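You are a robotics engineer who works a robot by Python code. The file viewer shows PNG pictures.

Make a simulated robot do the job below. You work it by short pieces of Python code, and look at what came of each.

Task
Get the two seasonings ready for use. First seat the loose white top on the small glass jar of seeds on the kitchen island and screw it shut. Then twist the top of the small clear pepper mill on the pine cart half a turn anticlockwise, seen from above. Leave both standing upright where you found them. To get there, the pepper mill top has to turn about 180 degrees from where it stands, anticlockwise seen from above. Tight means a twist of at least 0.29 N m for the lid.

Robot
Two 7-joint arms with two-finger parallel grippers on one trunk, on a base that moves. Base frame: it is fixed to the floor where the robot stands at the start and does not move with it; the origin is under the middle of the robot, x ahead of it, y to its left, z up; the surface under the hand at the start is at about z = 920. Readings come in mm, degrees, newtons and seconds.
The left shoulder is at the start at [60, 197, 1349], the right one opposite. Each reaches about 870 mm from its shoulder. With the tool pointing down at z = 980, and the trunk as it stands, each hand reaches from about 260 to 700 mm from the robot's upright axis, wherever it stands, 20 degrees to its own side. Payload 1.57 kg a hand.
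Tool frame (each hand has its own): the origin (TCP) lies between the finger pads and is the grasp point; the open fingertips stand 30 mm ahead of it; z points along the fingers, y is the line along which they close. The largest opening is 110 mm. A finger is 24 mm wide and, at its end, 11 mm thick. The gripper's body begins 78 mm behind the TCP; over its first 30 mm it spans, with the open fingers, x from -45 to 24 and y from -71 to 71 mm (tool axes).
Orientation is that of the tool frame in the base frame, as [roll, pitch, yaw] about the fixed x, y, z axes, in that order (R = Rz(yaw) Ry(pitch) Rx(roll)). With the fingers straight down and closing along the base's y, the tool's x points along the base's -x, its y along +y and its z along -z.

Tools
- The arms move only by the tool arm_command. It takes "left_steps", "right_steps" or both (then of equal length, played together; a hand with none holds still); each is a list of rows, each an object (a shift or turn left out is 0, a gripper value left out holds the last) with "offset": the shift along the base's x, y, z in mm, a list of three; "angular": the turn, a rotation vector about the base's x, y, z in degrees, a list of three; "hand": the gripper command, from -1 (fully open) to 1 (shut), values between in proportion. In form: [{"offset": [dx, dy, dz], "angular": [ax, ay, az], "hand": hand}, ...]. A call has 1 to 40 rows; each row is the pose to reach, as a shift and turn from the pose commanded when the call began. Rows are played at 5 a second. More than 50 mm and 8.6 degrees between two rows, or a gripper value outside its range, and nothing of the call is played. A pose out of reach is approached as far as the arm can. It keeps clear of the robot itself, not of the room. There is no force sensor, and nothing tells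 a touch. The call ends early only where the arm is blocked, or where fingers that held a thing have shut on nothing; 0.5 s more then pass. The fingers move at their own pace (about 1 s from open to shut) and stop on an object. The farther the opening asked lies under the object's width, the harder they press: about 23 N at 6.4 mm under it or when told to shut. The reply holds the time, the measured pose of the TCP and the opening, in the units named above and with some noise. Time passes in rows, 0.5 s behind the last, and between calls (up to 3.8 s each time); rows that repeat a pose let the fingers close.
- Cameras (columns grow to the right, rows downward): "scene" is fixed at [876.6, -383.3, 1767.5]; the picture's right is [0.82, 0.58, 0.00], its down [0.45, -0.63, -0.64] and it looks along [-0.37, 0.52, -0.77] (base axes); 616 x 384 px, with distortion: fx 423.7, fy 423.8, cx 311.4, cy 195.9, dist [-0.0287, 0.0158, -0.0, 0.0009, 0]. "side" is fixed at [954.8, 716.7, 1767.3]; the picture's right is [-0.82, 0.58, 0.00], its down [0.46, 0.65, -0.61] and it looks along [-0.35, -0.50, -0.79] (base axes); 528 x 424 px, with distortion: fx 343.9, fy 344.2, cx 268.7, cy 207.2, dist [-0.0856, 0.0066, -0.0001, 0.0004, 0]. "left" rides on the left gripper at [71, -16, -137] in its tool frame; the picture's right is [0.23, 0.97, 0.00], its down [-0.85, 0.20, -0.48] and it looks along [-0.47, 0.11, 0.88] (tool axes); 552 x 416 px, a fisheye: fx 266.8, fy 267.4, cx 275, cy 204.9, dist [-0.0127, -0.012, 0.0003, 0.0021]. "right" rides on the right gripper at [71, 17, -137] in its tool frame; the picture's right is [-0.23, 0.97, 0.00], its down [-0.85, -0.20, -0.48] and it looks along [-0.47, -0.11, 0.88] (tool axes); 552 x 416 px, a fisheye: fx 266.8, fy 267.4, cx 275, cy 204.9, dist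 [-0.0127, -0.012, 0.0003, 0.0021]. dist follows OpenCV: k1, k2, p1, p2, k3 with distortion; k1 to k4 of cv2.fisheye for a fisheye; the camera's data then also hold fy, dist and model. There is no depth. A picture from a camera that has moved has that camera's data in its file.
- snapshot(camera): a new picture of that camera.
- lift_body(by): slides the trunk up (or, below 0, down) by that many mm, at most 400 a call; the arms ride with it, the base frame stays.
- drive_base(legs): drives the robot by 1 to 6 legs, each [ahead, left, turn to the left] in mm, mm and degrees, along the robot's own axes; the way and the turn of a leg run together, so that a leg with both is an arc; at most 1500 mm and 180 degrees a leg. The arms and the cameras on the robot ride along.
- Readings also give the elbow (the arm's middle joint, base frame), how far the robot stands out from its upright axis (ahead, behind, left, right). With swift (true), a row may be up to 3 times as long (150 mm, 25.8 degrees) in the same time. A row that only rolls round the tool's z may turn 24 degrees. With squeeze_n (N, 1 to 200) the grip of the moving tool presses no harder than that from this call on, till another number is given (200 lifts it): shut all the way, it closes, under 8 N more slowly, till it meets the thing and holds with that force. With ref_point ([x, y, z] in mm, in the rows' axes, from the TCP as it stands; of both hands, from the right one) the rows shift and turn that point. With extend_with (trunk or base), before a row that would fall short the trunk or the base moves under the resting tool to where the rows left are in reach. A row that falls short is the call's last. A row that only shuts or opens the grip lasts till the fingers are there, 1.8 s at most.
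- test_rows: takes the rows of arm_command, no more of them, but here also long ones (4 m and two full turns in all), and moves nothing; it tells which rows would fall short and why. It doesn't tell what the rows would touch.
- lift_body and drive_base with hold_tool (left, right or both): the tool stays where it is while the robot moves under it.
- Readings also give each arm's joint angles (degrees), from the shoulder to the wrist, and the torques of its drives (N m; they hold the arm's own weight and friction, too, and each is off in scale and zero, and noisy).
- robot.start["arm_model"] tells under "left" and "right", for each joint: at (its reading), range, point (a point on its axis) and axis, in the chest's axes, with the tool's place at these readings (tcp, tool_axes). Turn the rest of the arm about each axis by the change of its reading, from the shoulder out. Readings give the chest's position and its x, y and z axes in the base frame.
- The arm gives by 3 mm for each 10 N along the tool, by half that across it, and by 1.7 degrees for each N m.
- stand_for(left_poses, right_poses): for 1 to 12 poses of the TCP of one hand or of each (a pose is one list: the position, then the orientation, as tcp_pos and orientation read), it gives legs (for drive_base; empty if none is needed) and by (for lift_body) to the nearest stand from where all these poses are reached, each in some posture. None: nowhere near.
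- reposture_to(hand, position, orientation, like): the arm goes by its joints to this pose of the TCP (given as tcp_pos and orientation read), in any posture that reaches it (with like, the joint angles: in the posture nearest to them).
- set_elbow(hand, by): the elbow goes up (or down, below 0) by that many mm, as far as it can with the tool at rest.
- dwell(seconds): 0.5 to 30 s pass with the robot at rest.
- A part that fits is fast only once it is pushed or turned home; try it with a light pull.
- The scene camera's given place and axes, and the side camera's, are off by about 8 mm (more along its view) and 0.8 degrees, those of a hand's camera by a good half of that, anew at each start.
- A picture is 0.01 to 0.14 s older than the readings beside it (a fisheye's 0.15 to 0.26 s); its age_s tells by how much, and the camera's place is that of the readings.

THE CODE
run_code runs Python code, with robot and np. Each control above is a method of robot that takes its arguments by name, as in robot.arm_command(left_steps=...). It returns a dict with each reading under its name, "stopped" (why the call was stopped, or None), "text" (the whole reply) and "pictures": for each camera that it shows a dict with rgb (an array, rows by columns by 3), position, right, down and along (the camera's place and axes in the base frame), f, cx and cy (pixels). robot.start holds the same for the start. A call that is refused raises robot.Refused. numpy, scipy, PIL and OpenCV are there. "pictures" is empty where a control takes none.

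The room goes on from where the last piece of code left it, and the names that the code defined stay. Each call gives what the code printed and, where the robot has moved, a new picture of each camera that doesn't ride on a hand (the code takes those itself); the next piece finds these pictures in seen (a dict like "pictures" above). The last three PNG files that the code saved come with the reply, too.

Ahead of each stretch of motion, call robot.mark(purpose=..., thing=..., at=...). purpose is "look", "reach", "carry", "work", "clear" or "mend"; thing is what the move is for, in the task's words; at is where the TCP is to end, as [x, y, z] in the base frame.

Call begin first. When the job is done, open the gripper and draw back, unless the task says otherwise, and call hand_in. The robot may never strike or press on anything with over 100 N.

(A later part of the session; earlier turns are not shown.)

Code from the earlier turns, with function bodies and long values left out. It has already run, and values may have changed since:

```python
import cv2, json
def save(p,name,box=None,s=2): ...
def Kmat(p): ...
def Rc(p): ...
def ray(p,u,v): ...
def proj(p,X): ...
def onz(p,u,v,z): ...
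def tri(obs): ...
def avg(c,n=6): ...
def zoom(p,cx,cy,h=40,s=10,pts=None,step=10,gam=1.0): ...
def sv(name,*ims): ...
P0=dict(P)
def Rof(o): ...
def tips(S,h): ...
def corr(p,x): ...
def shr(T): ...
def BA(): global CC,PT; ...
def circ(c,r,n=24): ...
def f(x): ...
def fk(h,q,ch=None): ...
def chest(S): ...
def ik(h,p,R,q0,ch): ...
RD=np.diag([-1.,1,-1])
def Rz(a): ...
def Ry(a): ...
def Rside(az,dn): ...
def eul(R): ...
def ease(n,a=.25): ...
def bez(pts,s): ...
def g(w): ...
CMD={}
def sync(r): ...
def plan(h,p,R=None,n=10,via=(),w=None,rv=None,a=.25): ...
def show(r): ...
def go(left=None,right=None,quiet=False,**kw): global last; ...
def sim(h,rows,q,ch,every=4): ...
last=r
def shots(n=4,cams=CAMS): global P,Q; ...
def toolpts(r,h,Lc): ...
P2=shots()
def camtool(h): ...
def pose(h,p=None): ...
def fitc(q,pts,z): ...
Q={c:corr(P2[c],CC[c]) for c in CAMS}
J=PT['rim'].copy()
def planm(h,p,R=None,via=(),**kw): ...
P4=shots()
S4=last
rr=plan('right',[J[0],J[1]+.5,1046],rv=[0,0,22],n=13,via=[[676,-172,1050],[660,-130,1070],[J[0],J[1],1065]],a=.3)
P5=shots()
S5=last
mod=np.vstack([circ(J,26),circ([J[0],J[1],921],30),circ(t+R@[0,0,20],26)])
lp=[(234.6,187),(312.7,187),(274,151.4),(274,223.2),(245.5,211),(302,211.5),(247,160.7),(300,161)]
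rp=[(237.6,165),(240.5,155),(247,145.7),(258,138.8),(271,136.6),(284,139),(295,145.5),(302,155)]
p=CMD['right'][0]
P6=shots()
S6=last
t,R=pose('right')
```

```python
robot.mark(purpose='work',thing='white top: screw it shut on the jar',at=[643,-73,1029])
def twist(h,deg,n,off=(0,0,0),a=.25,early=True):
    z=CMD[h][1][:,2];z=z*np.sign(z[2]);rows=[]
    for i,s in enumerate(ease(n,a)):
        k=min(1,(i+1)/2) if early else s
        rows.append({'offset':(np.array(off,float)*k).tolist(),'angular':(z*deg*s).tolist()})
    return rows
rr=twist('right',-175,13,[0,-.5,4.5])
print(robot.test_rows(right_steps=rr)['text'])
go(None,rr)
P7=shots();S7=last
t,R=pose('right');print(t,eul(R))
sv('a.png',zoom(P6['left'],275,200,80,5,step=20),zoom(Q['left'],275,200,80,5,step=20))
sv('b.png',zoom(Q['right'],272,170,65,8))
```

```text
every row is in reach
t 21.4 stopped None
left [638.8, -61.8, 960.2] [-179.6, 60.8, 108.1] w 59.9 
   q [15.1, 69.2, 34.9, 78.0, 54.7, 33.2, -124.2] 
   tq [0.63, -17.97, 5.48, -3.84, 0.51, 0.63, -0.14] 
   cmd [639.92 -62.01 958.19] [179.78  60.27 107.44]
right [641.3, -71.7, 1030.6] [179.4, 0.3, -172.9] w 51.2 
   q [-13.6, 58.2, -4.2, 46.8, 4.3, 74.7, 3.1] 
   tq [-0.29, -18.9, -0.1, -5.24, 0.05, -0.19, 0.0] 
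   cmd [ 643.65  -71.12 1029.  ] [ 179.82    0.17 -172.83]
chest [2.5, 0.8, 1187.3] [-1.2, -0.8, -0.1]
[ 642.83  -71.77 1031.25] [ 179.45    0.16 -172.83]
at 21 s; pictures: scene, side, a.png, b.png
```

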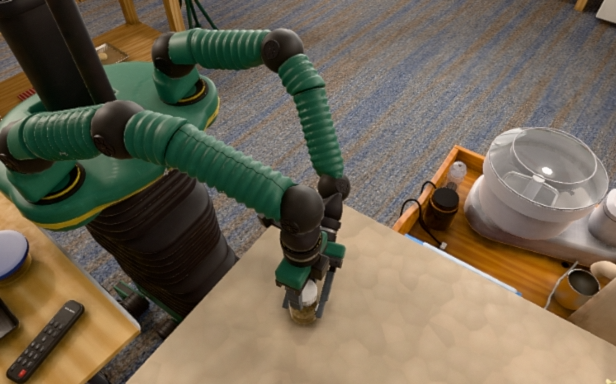

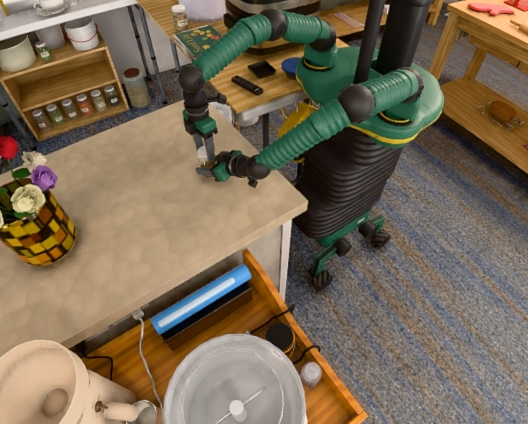

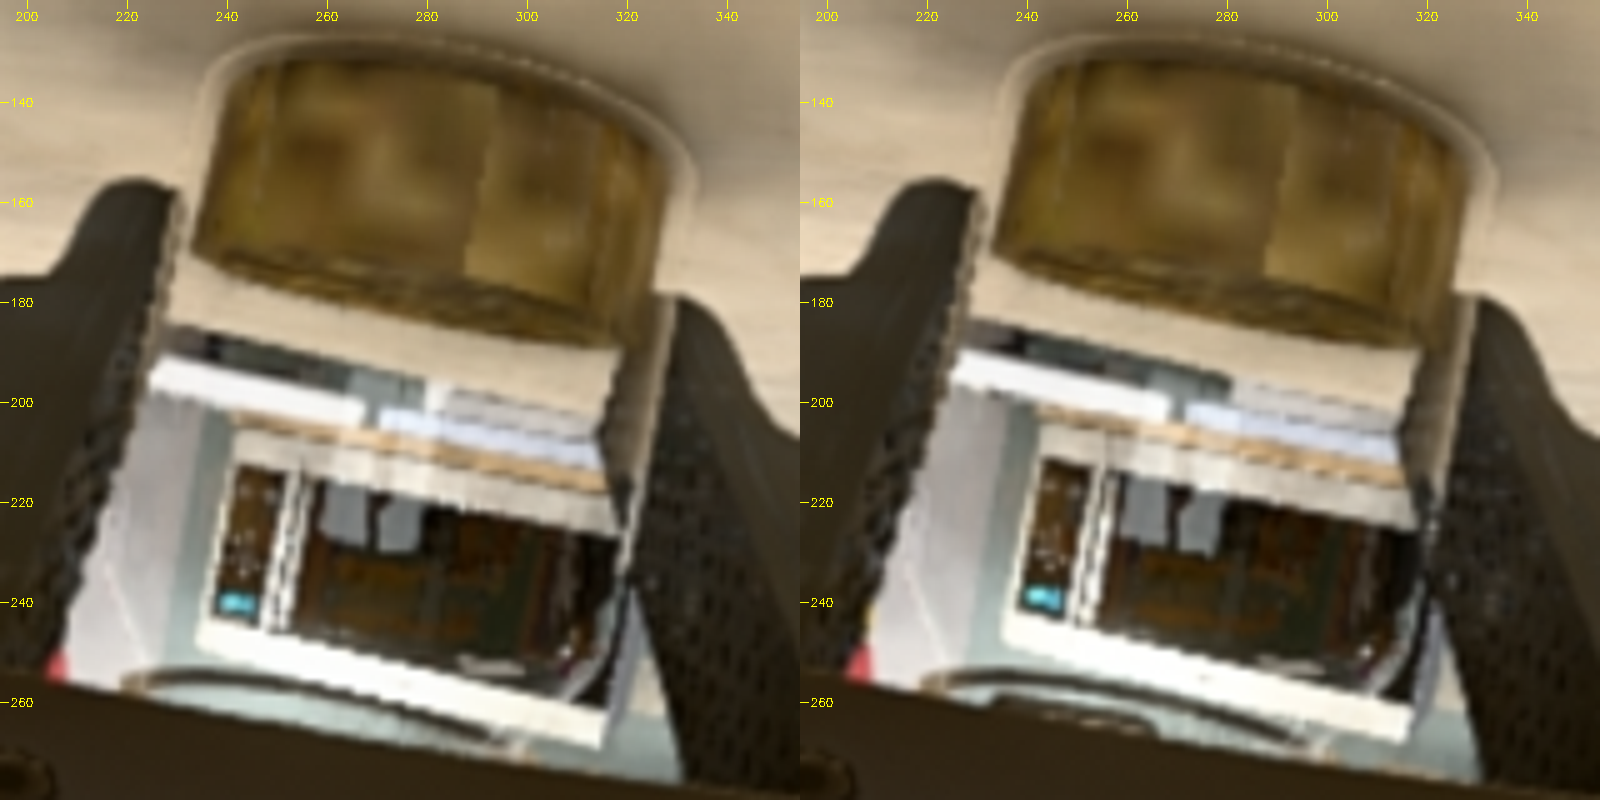

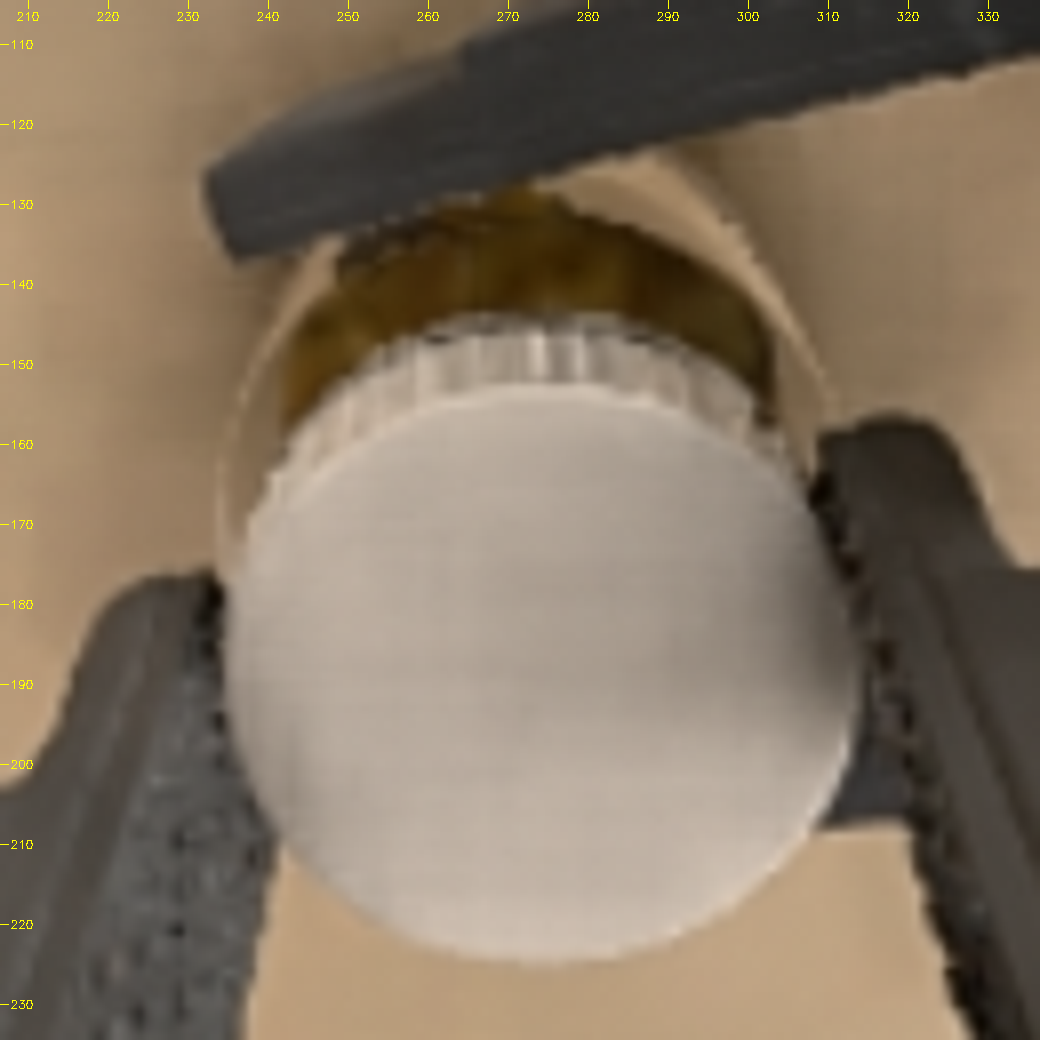

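```python
for deg,n,dz in[(-100,7,-2),(-35,4,-.7),(-27,3,-.5)]:
    r=go(None,twist('right',deg,n,[0,0,dz],a=.3,early=False))
    if r['stopped'] or abs(r['right_joint torques'][6])>.25: break
P8=shots();S8=last
t,R=pose('right');print(t,eul(R))
sv('a.png',zoom(P7['left'],275,200,80,5,step=20),zoom(Q['left'],275,200,80,5,step=20))
sv('b.png',zoom(Q['right'],272,170,65,8))
```

```text
t 23.1 stopped None
left [638.9, -61.7, 960.3] [-179.6, 60.5, 106.9] w 59.9 
   q [14.2, 69.3, 33.8, 76.6, 53.5, 35.0, -122.9] 
   tq [-0.71, -18.08, 5.12, -1.85, 0.57, 0.81, 0.13] 
   cmd [639.92 -62.01 958.19] [179.78  60.27 107.44]
right [642.0, -72.6, 1031.2] [179.7, -0.2, 88.7] w 51.6 
   q [-20.0, 59.2, -20.2, 47.3, 18.1, 75.3, 96.0] 
   tq [1.08, -16.52, -1.11, -3.71, 0.38, -0.5, 0.87] 
   cmd [ 643.65  -71.12 1027.  ] [179.86  -0.21  87.17]
chest [2.5, 0.9, 1187.4] [-1.2, -0.8, -0.1]
[ 643.5   -72.93 1032.45] [179.7   -0.37  88.69]
at 23 s; pictures: scene, side, a.png, b.png
```

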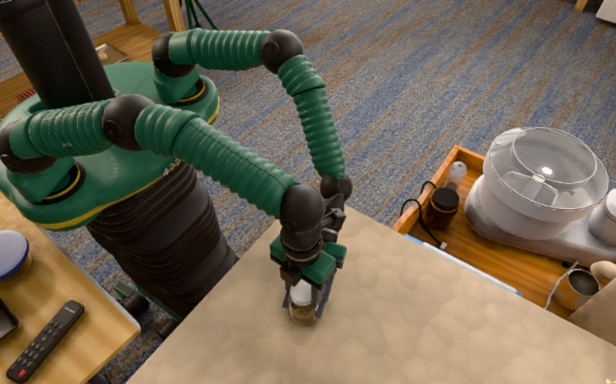

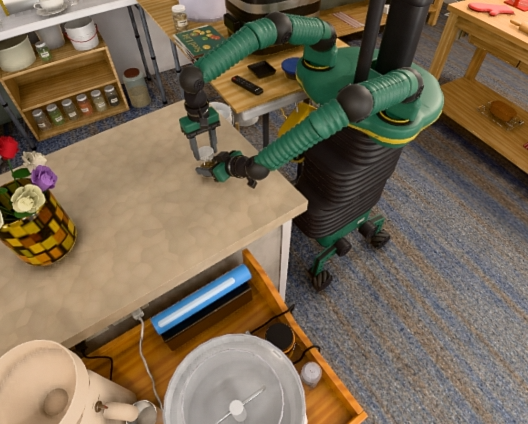

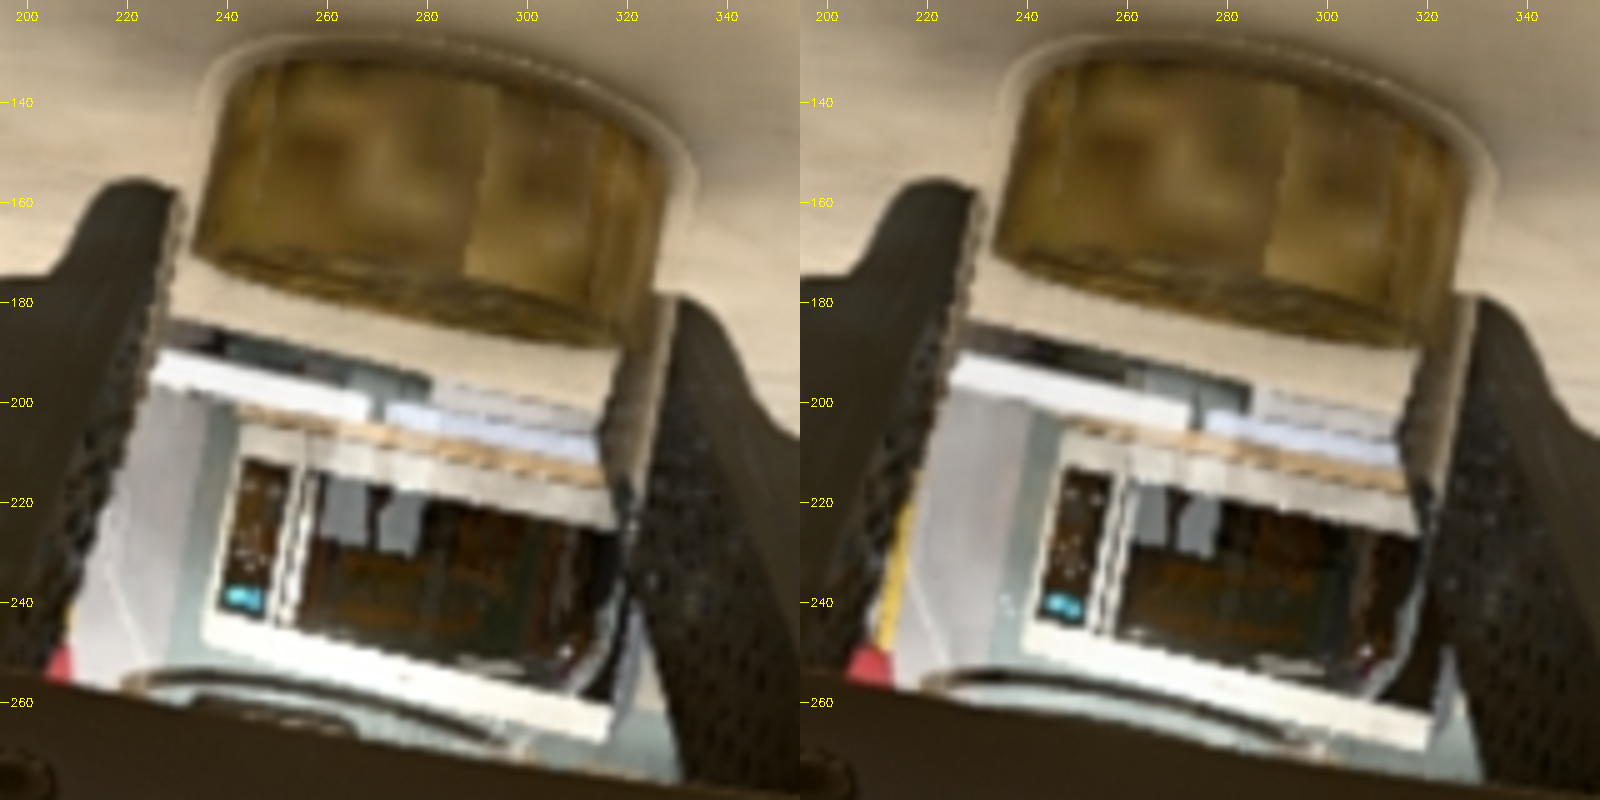

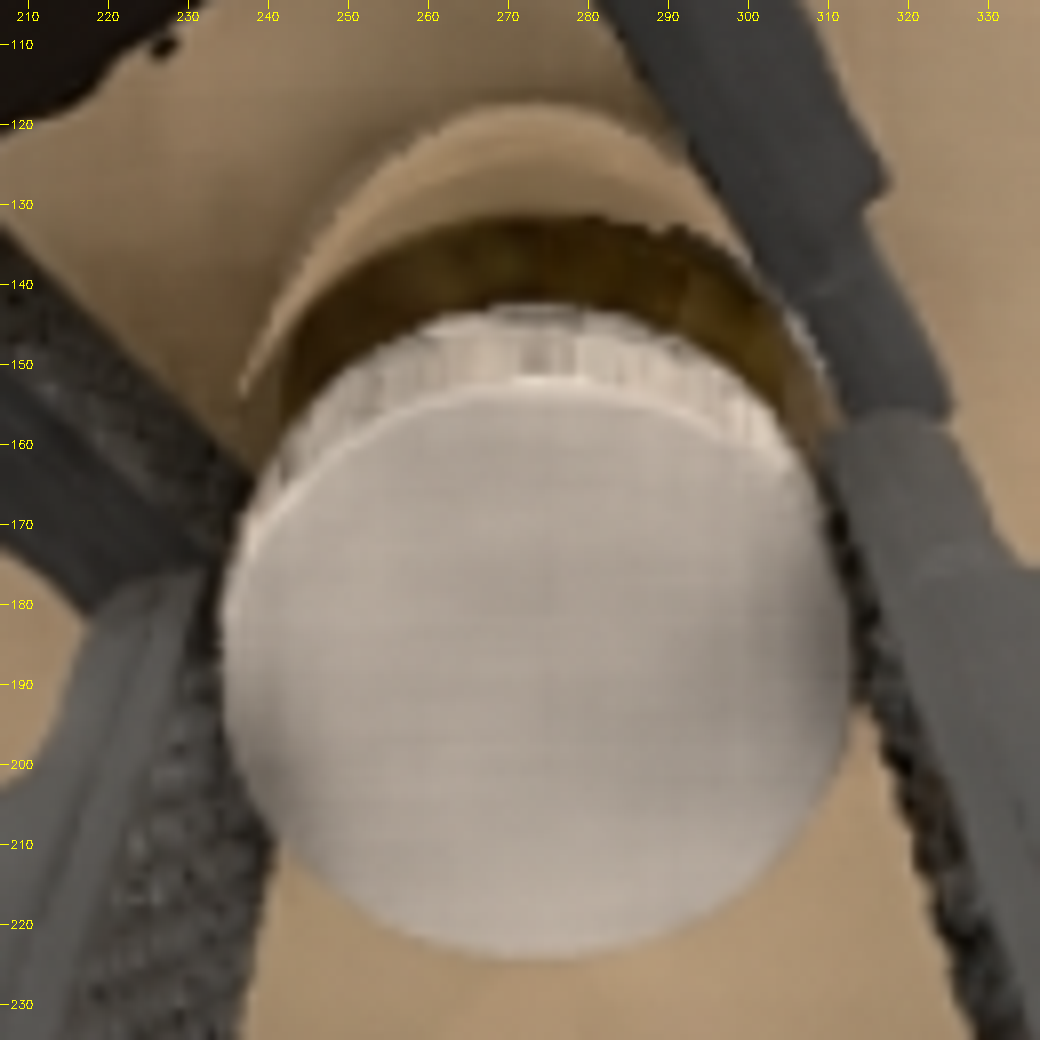

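```python
robot.mark(purpose='clear',thing='small glass jar of seeds with its white top',at=[630,-76,1110])
pl,Rl=CMD['left'];pr=CMD['right'][0]
rr=[{'offset':[0,0,2],'hand':g(76)},{'offset':[0,0,3],'hand':g(76)},{'offset':[0,0,4],'hand':g(76)}]
r2=plan('right',[630,-76,1106],n=8,via=[pr+[0,0,60]],w=76,a=.4)
for d in r2: d['offset'][2]+=4
rr+=r2
rl=[{'hand':1},{'hand':g(84)},{'hand':g(84)},{'hand':g(84)}]+plan('left',pl-75*Rl[:,2],n=7,w=84,a=.4)
go(rl,rr)
P9=shots();S9=last
mod=np.vstack([circ(J,26),circ([J[0],J[1],921],30),circ([J[0],J[1],1011],26)])
u=proj(Q['left'],[J[0],J[1],970])[0]
sv('a.png',zoom(Q['left'],*u,65,8)[::-1,::-1].copy())
sv('b.png',zoom(Q['side'],205,160,25,16,proj(Q['side'],mod)),zoom(Q['scene'],303,300,40,10,proj(Q['scene'],mod)))
u=proj(Q['right'],[J[0],J[1],990])[0]
sv('c.png',zoom(Q['right'],*u,50,8,proj(Q['right'],mod)))
```

```text
t 26.5 stopped None
left [617.7, -2.4, 995.3] [179.6, 60.3, 107.4] w 83.5 
   q [23.4, 60.4, 34.2, 88.0, 55.4, 37.3, -126.3] 
   tq [0.26, -17.5, 4.97, -3.56, 0.57, 0.65, -0.06] 
   cmd [620.14   0.04 995.39] [179.78  60.27 107.44]
right [629.1, -76.4, 1109.3] [179.8, -0.1, 87.1] w 76.4 
   q [-20.2, 52.5, -21.3, 45.3, 16.9, 84.0, 98.2] 
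   tq [-0.22, -20.15, -1.07, -5.81, -0.01, 0.01, -0.03] 
   cmd [ 630.  -76. 1110.] [179.86  -0.21  87.17]
chest [2.9, 1.2, 1187.5] [-1.2, -0.8, -0.1]
at 27 s; pictures: scene, side, a.png, b.png, c.png
```

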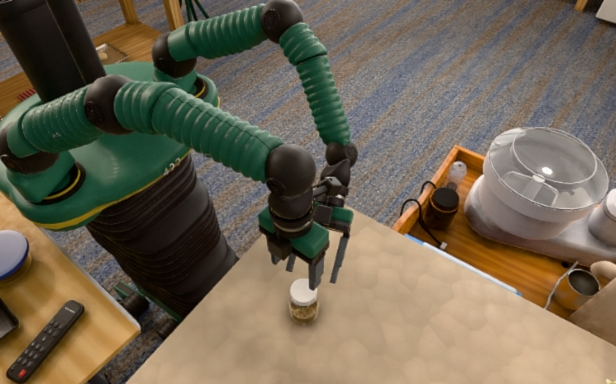

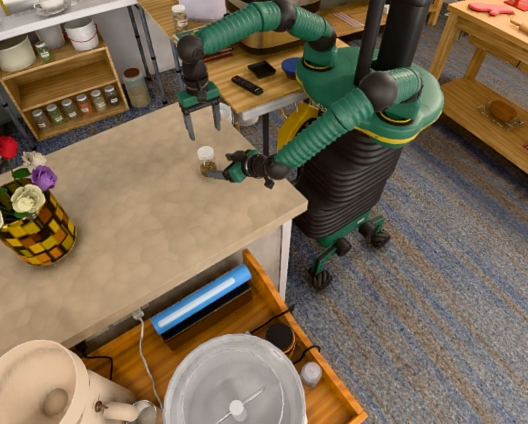

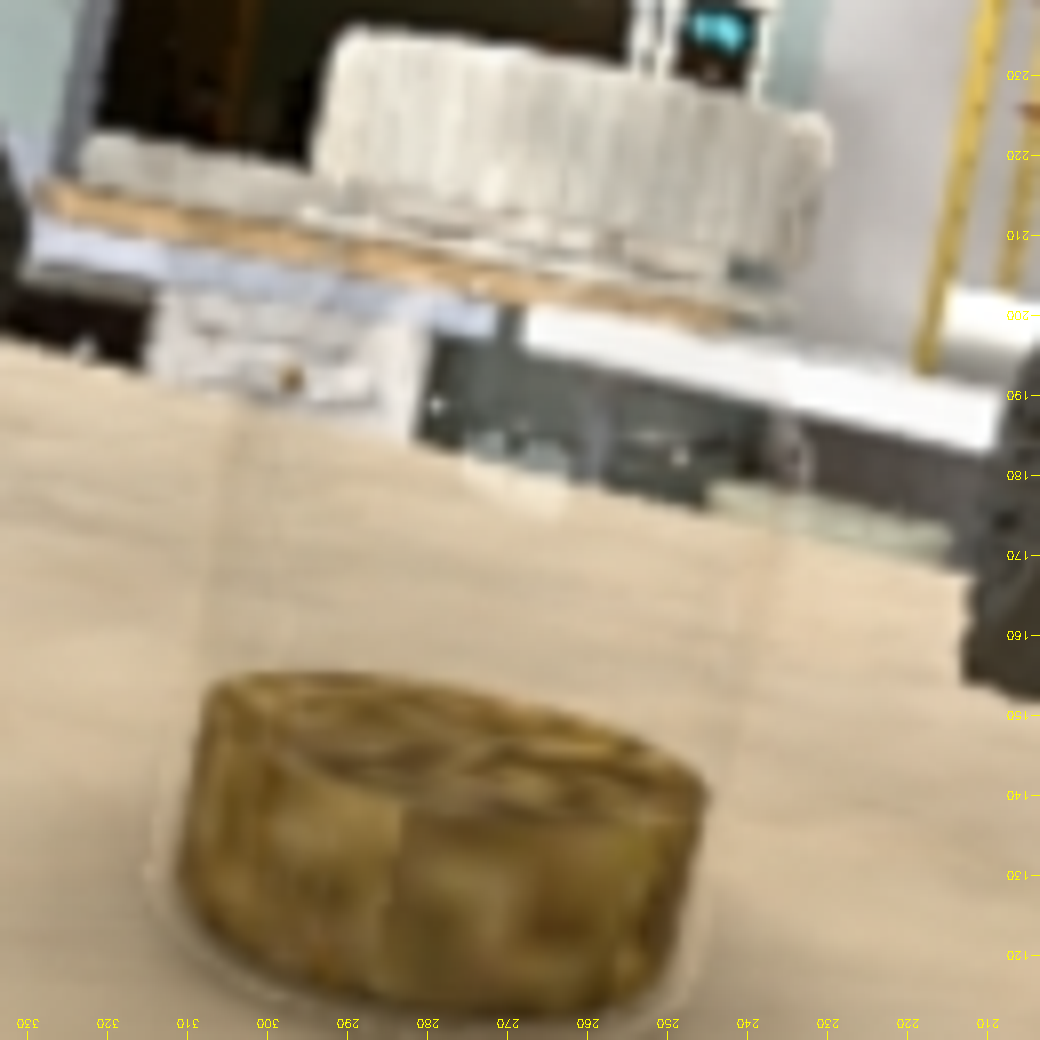

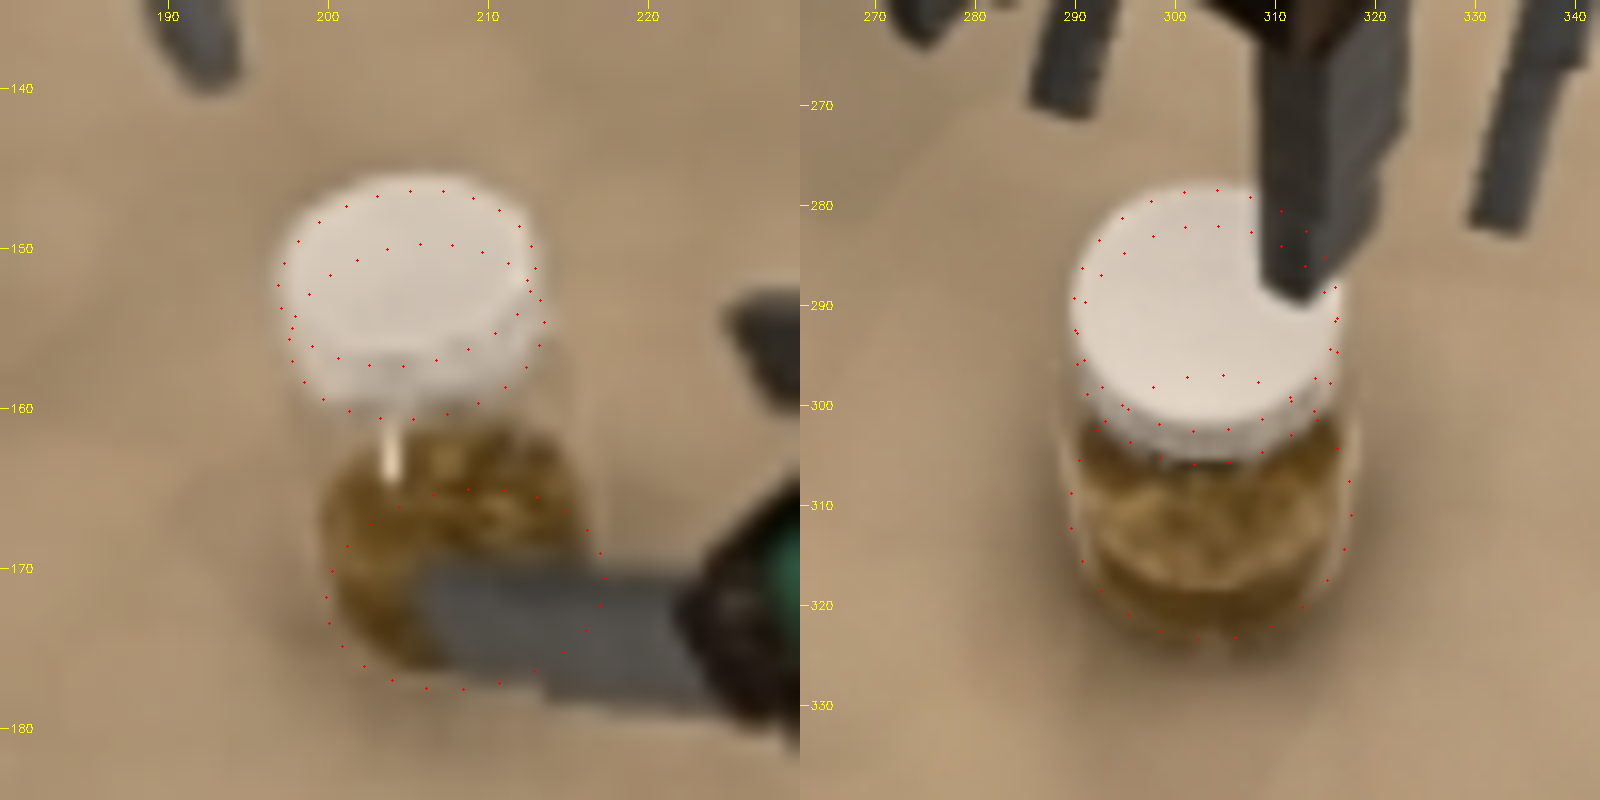

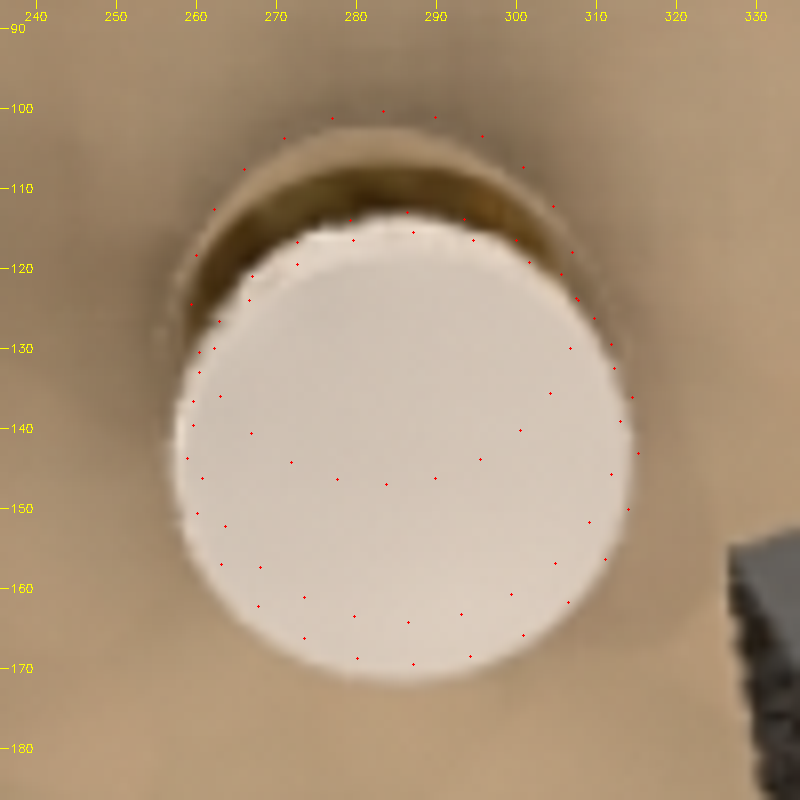

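```python
for SS in (S4,S5,S6,S7,S8): print(fk('right',SS['right_joint angles'],chest(SS))[0],SS['right_tcp_pos'])
sv('a.png',np.vstack([np.hstack([zoom(PP['side'],205,154,12,16,step=4) for PP in (P6,P7,P8,P9)]),np.hstack([zoom(PP['scene'],303,293,16,12,step=4) for PP in (P6,P7,P8,P9)])]))
def unwrap(p,r=26,z0=12,z1=42):
    q=corr(p,CC['right']);t,R=pose('right',p)
    a=np.radians(np.linspace(-50,76,1260));z=np.linspace(z0,z1,150)
    A,Z=np.meshgrid(a,z);X=np.c_[r*np.cos(A.ravel()),r*np.sin(A.ravel())-1.2,Z.ravel()]@R.T+t
    uv=proj(q,X).astype(np.float32);return cv2.remap(p['rgb'],uv[:,0].reshape(A.shape),uv[:,1].reshape(A.shape),cv2.INTER_CUBIC)
sv('b.png',np.vstack([unwrap(PP['right']) for PP in(P4,P5,P6,P7,P8)]))
def facade(p,cam,c,hw=40,z0=975,z1=1025,s=12):
    q=corr(p,CC[cam]);d=np.r_[(c-q['position'])[:2],0];d/=np.linalg.norm(d);e=np.array([d[1],-d[0],0])
    U,Z=np.meshgrid(np.arange(-hw,hw,1/s),np.arange(z1,z0,-1/s));X=np.array([c[0],c[1],0])+U.ravel()[:,None]*e+Z.ravel()[:,None]*np.array([0,0,1])
    uv=proj(q,X).astype(np.float32);im=cv2.remap(p['rgb'],uv[:,0].reshape(U.shape),uv[:,1].reshape(U.shape),cv2.INTER_CUBIC)
    st=5 if s>=10 else 10
    for z in range(int(z0)//st*st+st,int(z1),st):
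        Y=int((z1-z)*s);cv2.line(im,(0,Y),(10,Y),(255,0,0),1);cv2.putText(im,str(z),(12,Y+4),0,.4,(255,0,0),1)
    for u in range(-(hw//10)*10,hw,10):
        X_=int((u+hw)*s);cv2.line(im,(X_,0),(X_,10),(255,0,0),1);cv2.putText(im,str(u),(X_-8,22),0,.4,(255,0,0),1)
    return im
sv('c.png',np.vstack([np.hstack([facade(P2['left'],'left',J,s=10),facade(avg('left',10),'left',J,s=10)]),np.hstack([facade(P7['left'],'left',J,s=10),facade(P8['left'],'left',J,s=10)])]))
```

```text
[ 671.96 -174.49  954.17] [675.6, -172.6, 954.1]
[ 638.79  -75.33 1048.23] [640.5, -74.1, 1047.6]
[ 638.88  -73.93 1036.82] [640.8, -73.1, 1034.0]
[ 639.04  -72.83 1032.91] [641.3, -71.7, 1030.6]
[ 639.19  -73.76 1032.09] [642.0, -72.6, 1031.2]
at 27 s; pictures: a.png, b.png, c.png
```

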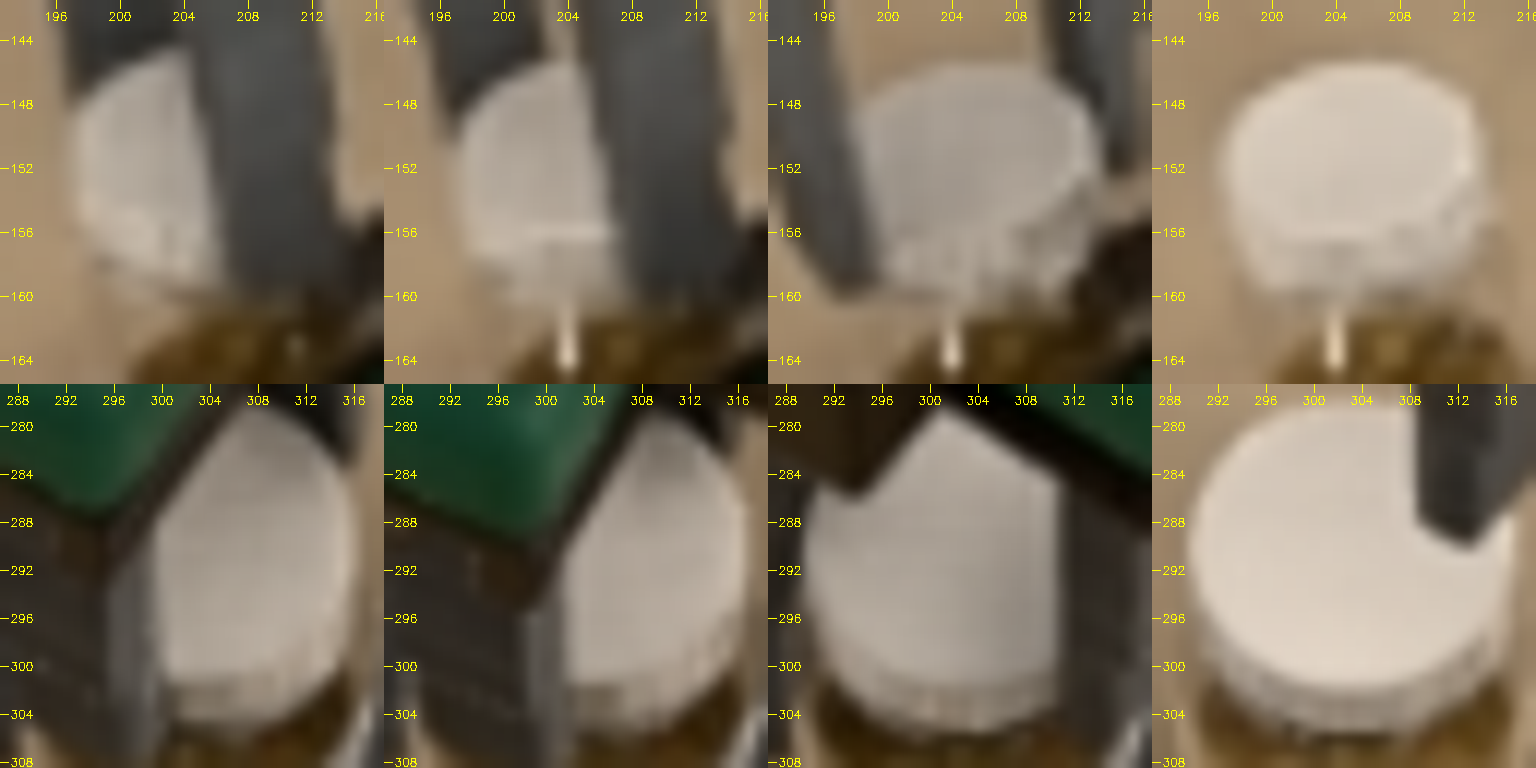

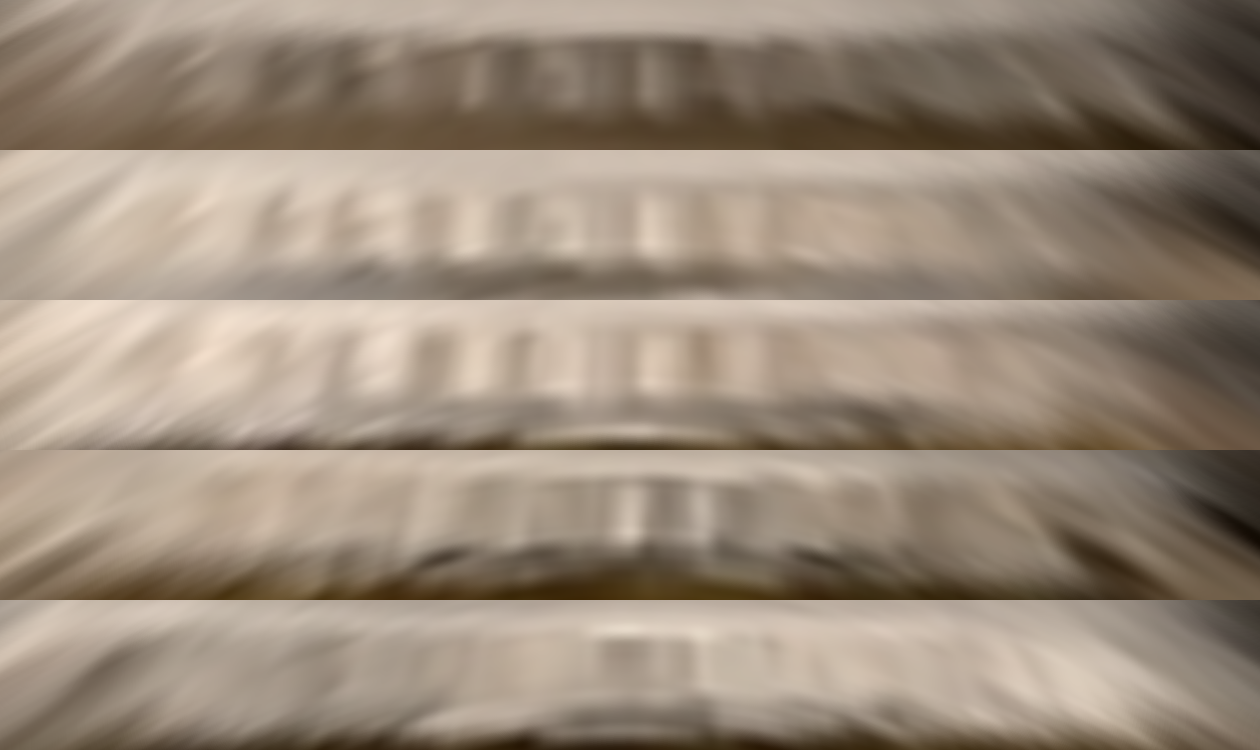

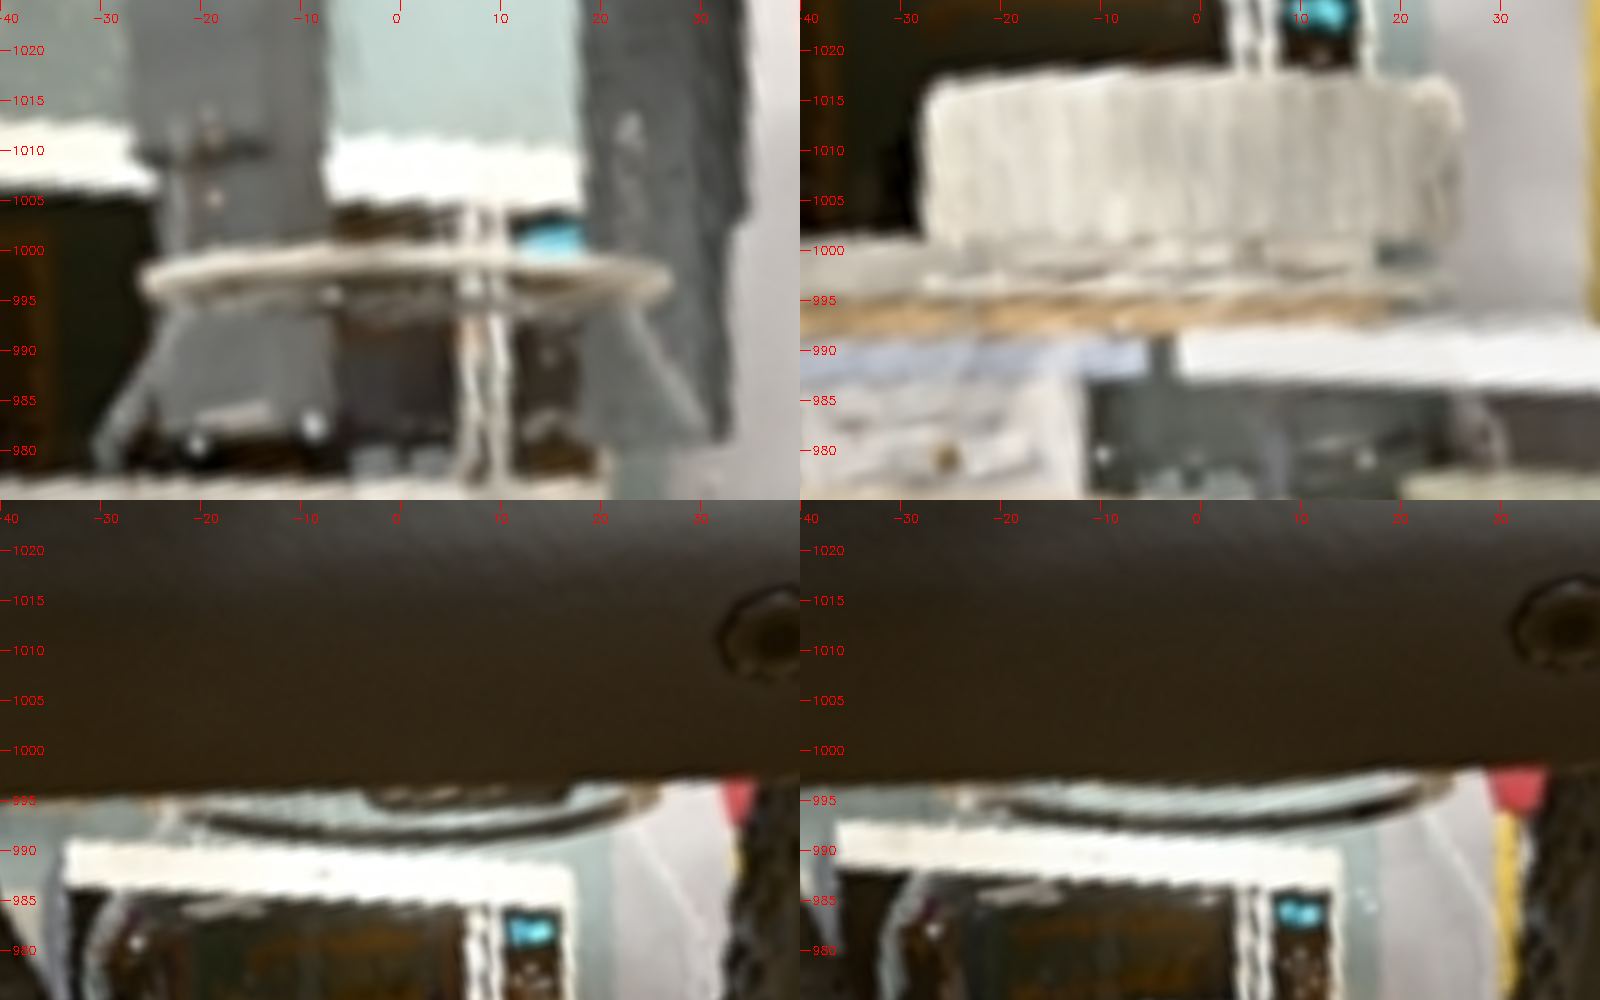

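```python
robot.mark(purpose='reach',thing='white top (higher grip) and the jar',at=[642.5,-73,1037])
pl,Rl=CMD['left'];pr=CMD['right'][0]
rr=plan('right',[643.3,-72,1037],rv=[0,0,75],n=12,via=[[643.3,-72,1085]],w=70,a=.25)
rl=plan('left',pl+75*Rl[:,2],n=12,w=78,a=.4)
rr.append(dict(rr[-1],hand=g(64)));rl.append(dict(rl[-1],hand=g(70)))
rr.append(dict(rr[-1],hand=1));rl.append(dict(rl[-1],hand=1))
print(robot.test_rows(left_steps=rl,right_steps=rr)['text'])
go(rl,rr)
P10=shots();S10=last
sv('a.png',zoom(Q['left'],275,200,80,5,step=20),zoom(Q['right'],272,170,80,5))
```

```text
every row is in reach
t 30.7 stopped None
left [638.6, -63.2, 960.3] [-179.9, 60.5, 107.8] w 59.9 
   q [15.0, 68.8, 34.7, 78.7, 55.1, 32.8, -124.5] 
   tq [0.58, -16.3, 4.95, -3.21, 0.31, 0.57, -0.2] 
   cmd [639.92 -62.01 958.19] [179.78  60.27 107.44]
right [640.6, -72.7, 1037.7] [179.9, -0.2, 162.3] w 51.5 
   q [-15.0, 58.3, -8.0, 45.9, 7.3, 76.1, 26.7] 
   tq [1.35, -20.26, -0.91, -5.48, -0.32, -0.25, -0.16] 
   cmd [ 643.3  -72.  1037. ] [179.86  -0.21 162.17]
chest [2.8, 1.0, 1187.5] [-1.2, -0.8, -0.1]
at 31 s; pictures: scene, side, a.png
```

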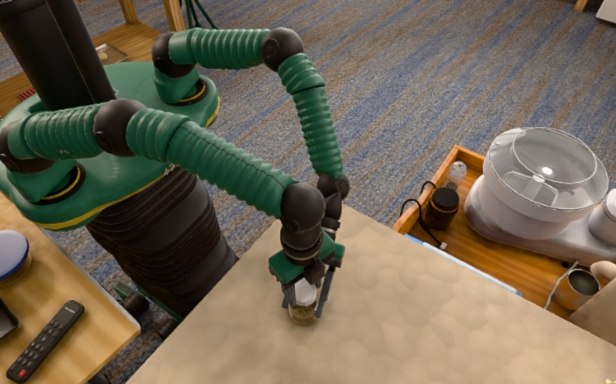

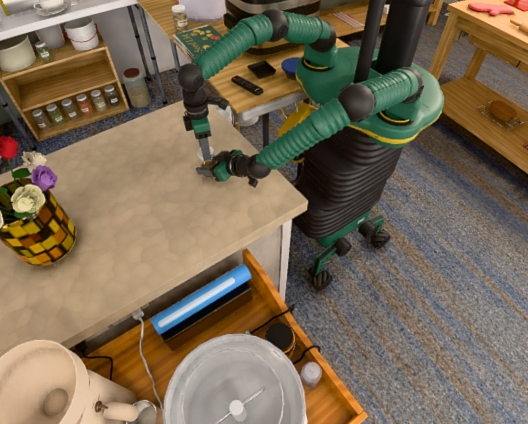

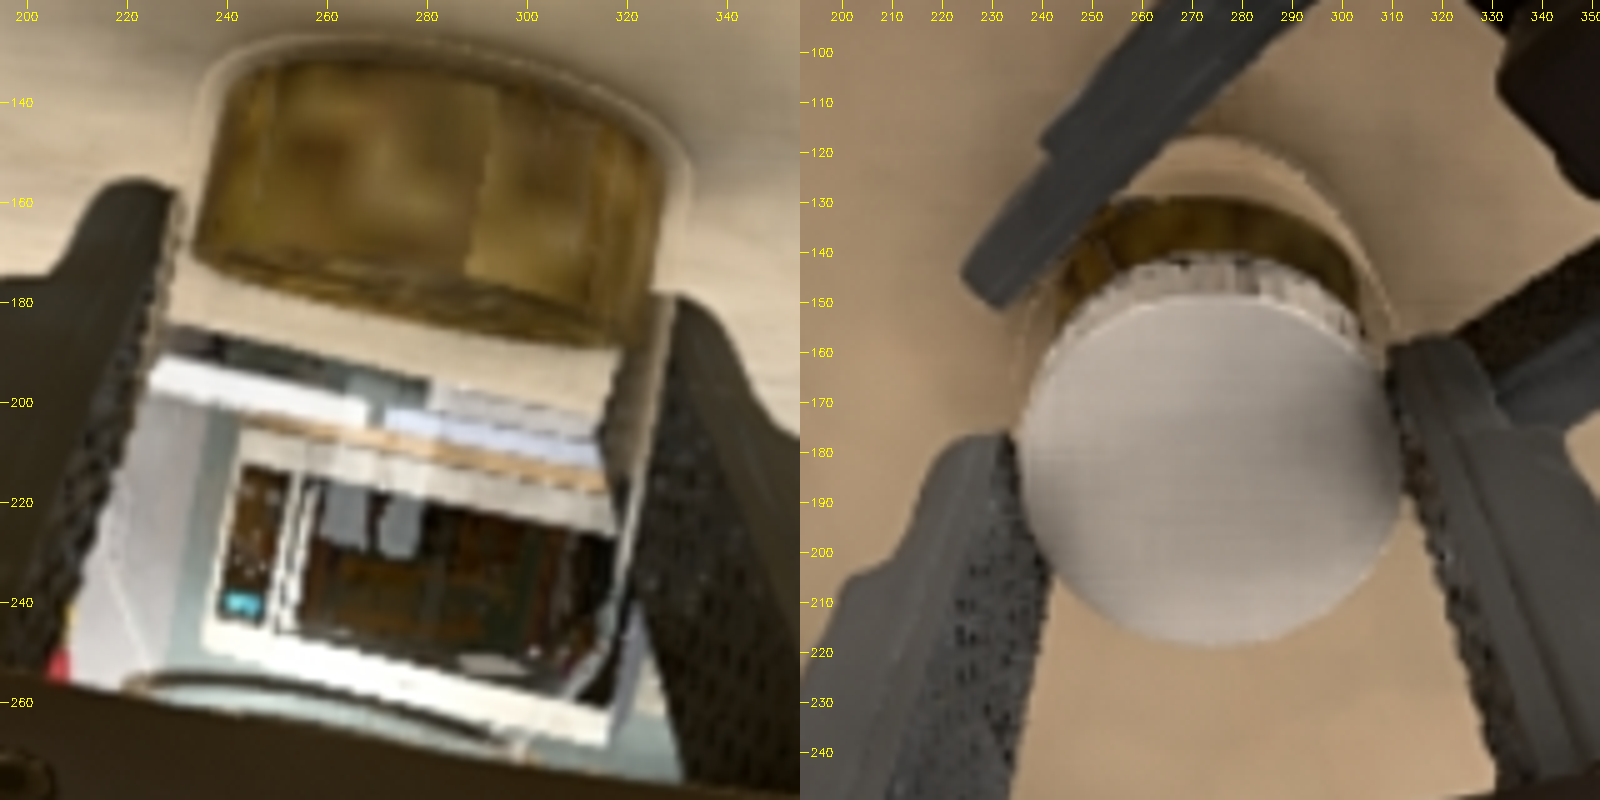

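```python
robot.mark(purpose='work',thing='white top: tighten it',at=[642,-73,1037])
go(None,twist('right',-14,4,[0,0,-.5],a=.3,early=False))
P11=shots();S11=last
sv('a.png',zoom(P10['left'],275,200,80,5,step=20),zoom(Q['left'],275,200,80,5,step=20))
sv('b.png',np.vstack([unwrap(PP['right'],z0=16,z1=48) for PP in(P10,P11)]))
sv('c.png',zoom(P10['right'],272,160,40,10),zoom(Q['right'],272,160,40,10))
```

```text
t 31.9 stopped None
left [637.4, -64.2, 960.0] [-179.8, 60.4, 106.9] w 59.9 
   q [14.4, 68.9, 33.8, 77.5, 54.1, 34.5, -123.5] 
   tq [0.43, -17.53, 3.97, -3.23, 0.55, 0.18, 0.16] 
   cmd [639.92 -62.01 958.19] [179.78  60.27 107.44]
right [642.5, -73.0, 1037.7] [-180.0, 0.0, 149.2] w 51.5 
   q [-15.9, 58.5, -10.2, 45.7, 9.1, 76.3, 39.2] 
   tq [2.01, -20.57, -1.01, -5.98, 0.03, -0.53, 0.68] 
   cmd [ 643.3  -72.  1036.5] [179.92  -0.24 148.17]
chest [2.6, 1.0, 1187.5] [-1.2, -0.8, -0.1]
at 32 s; pictures: scene, side, a.png, b.png, c.png
```

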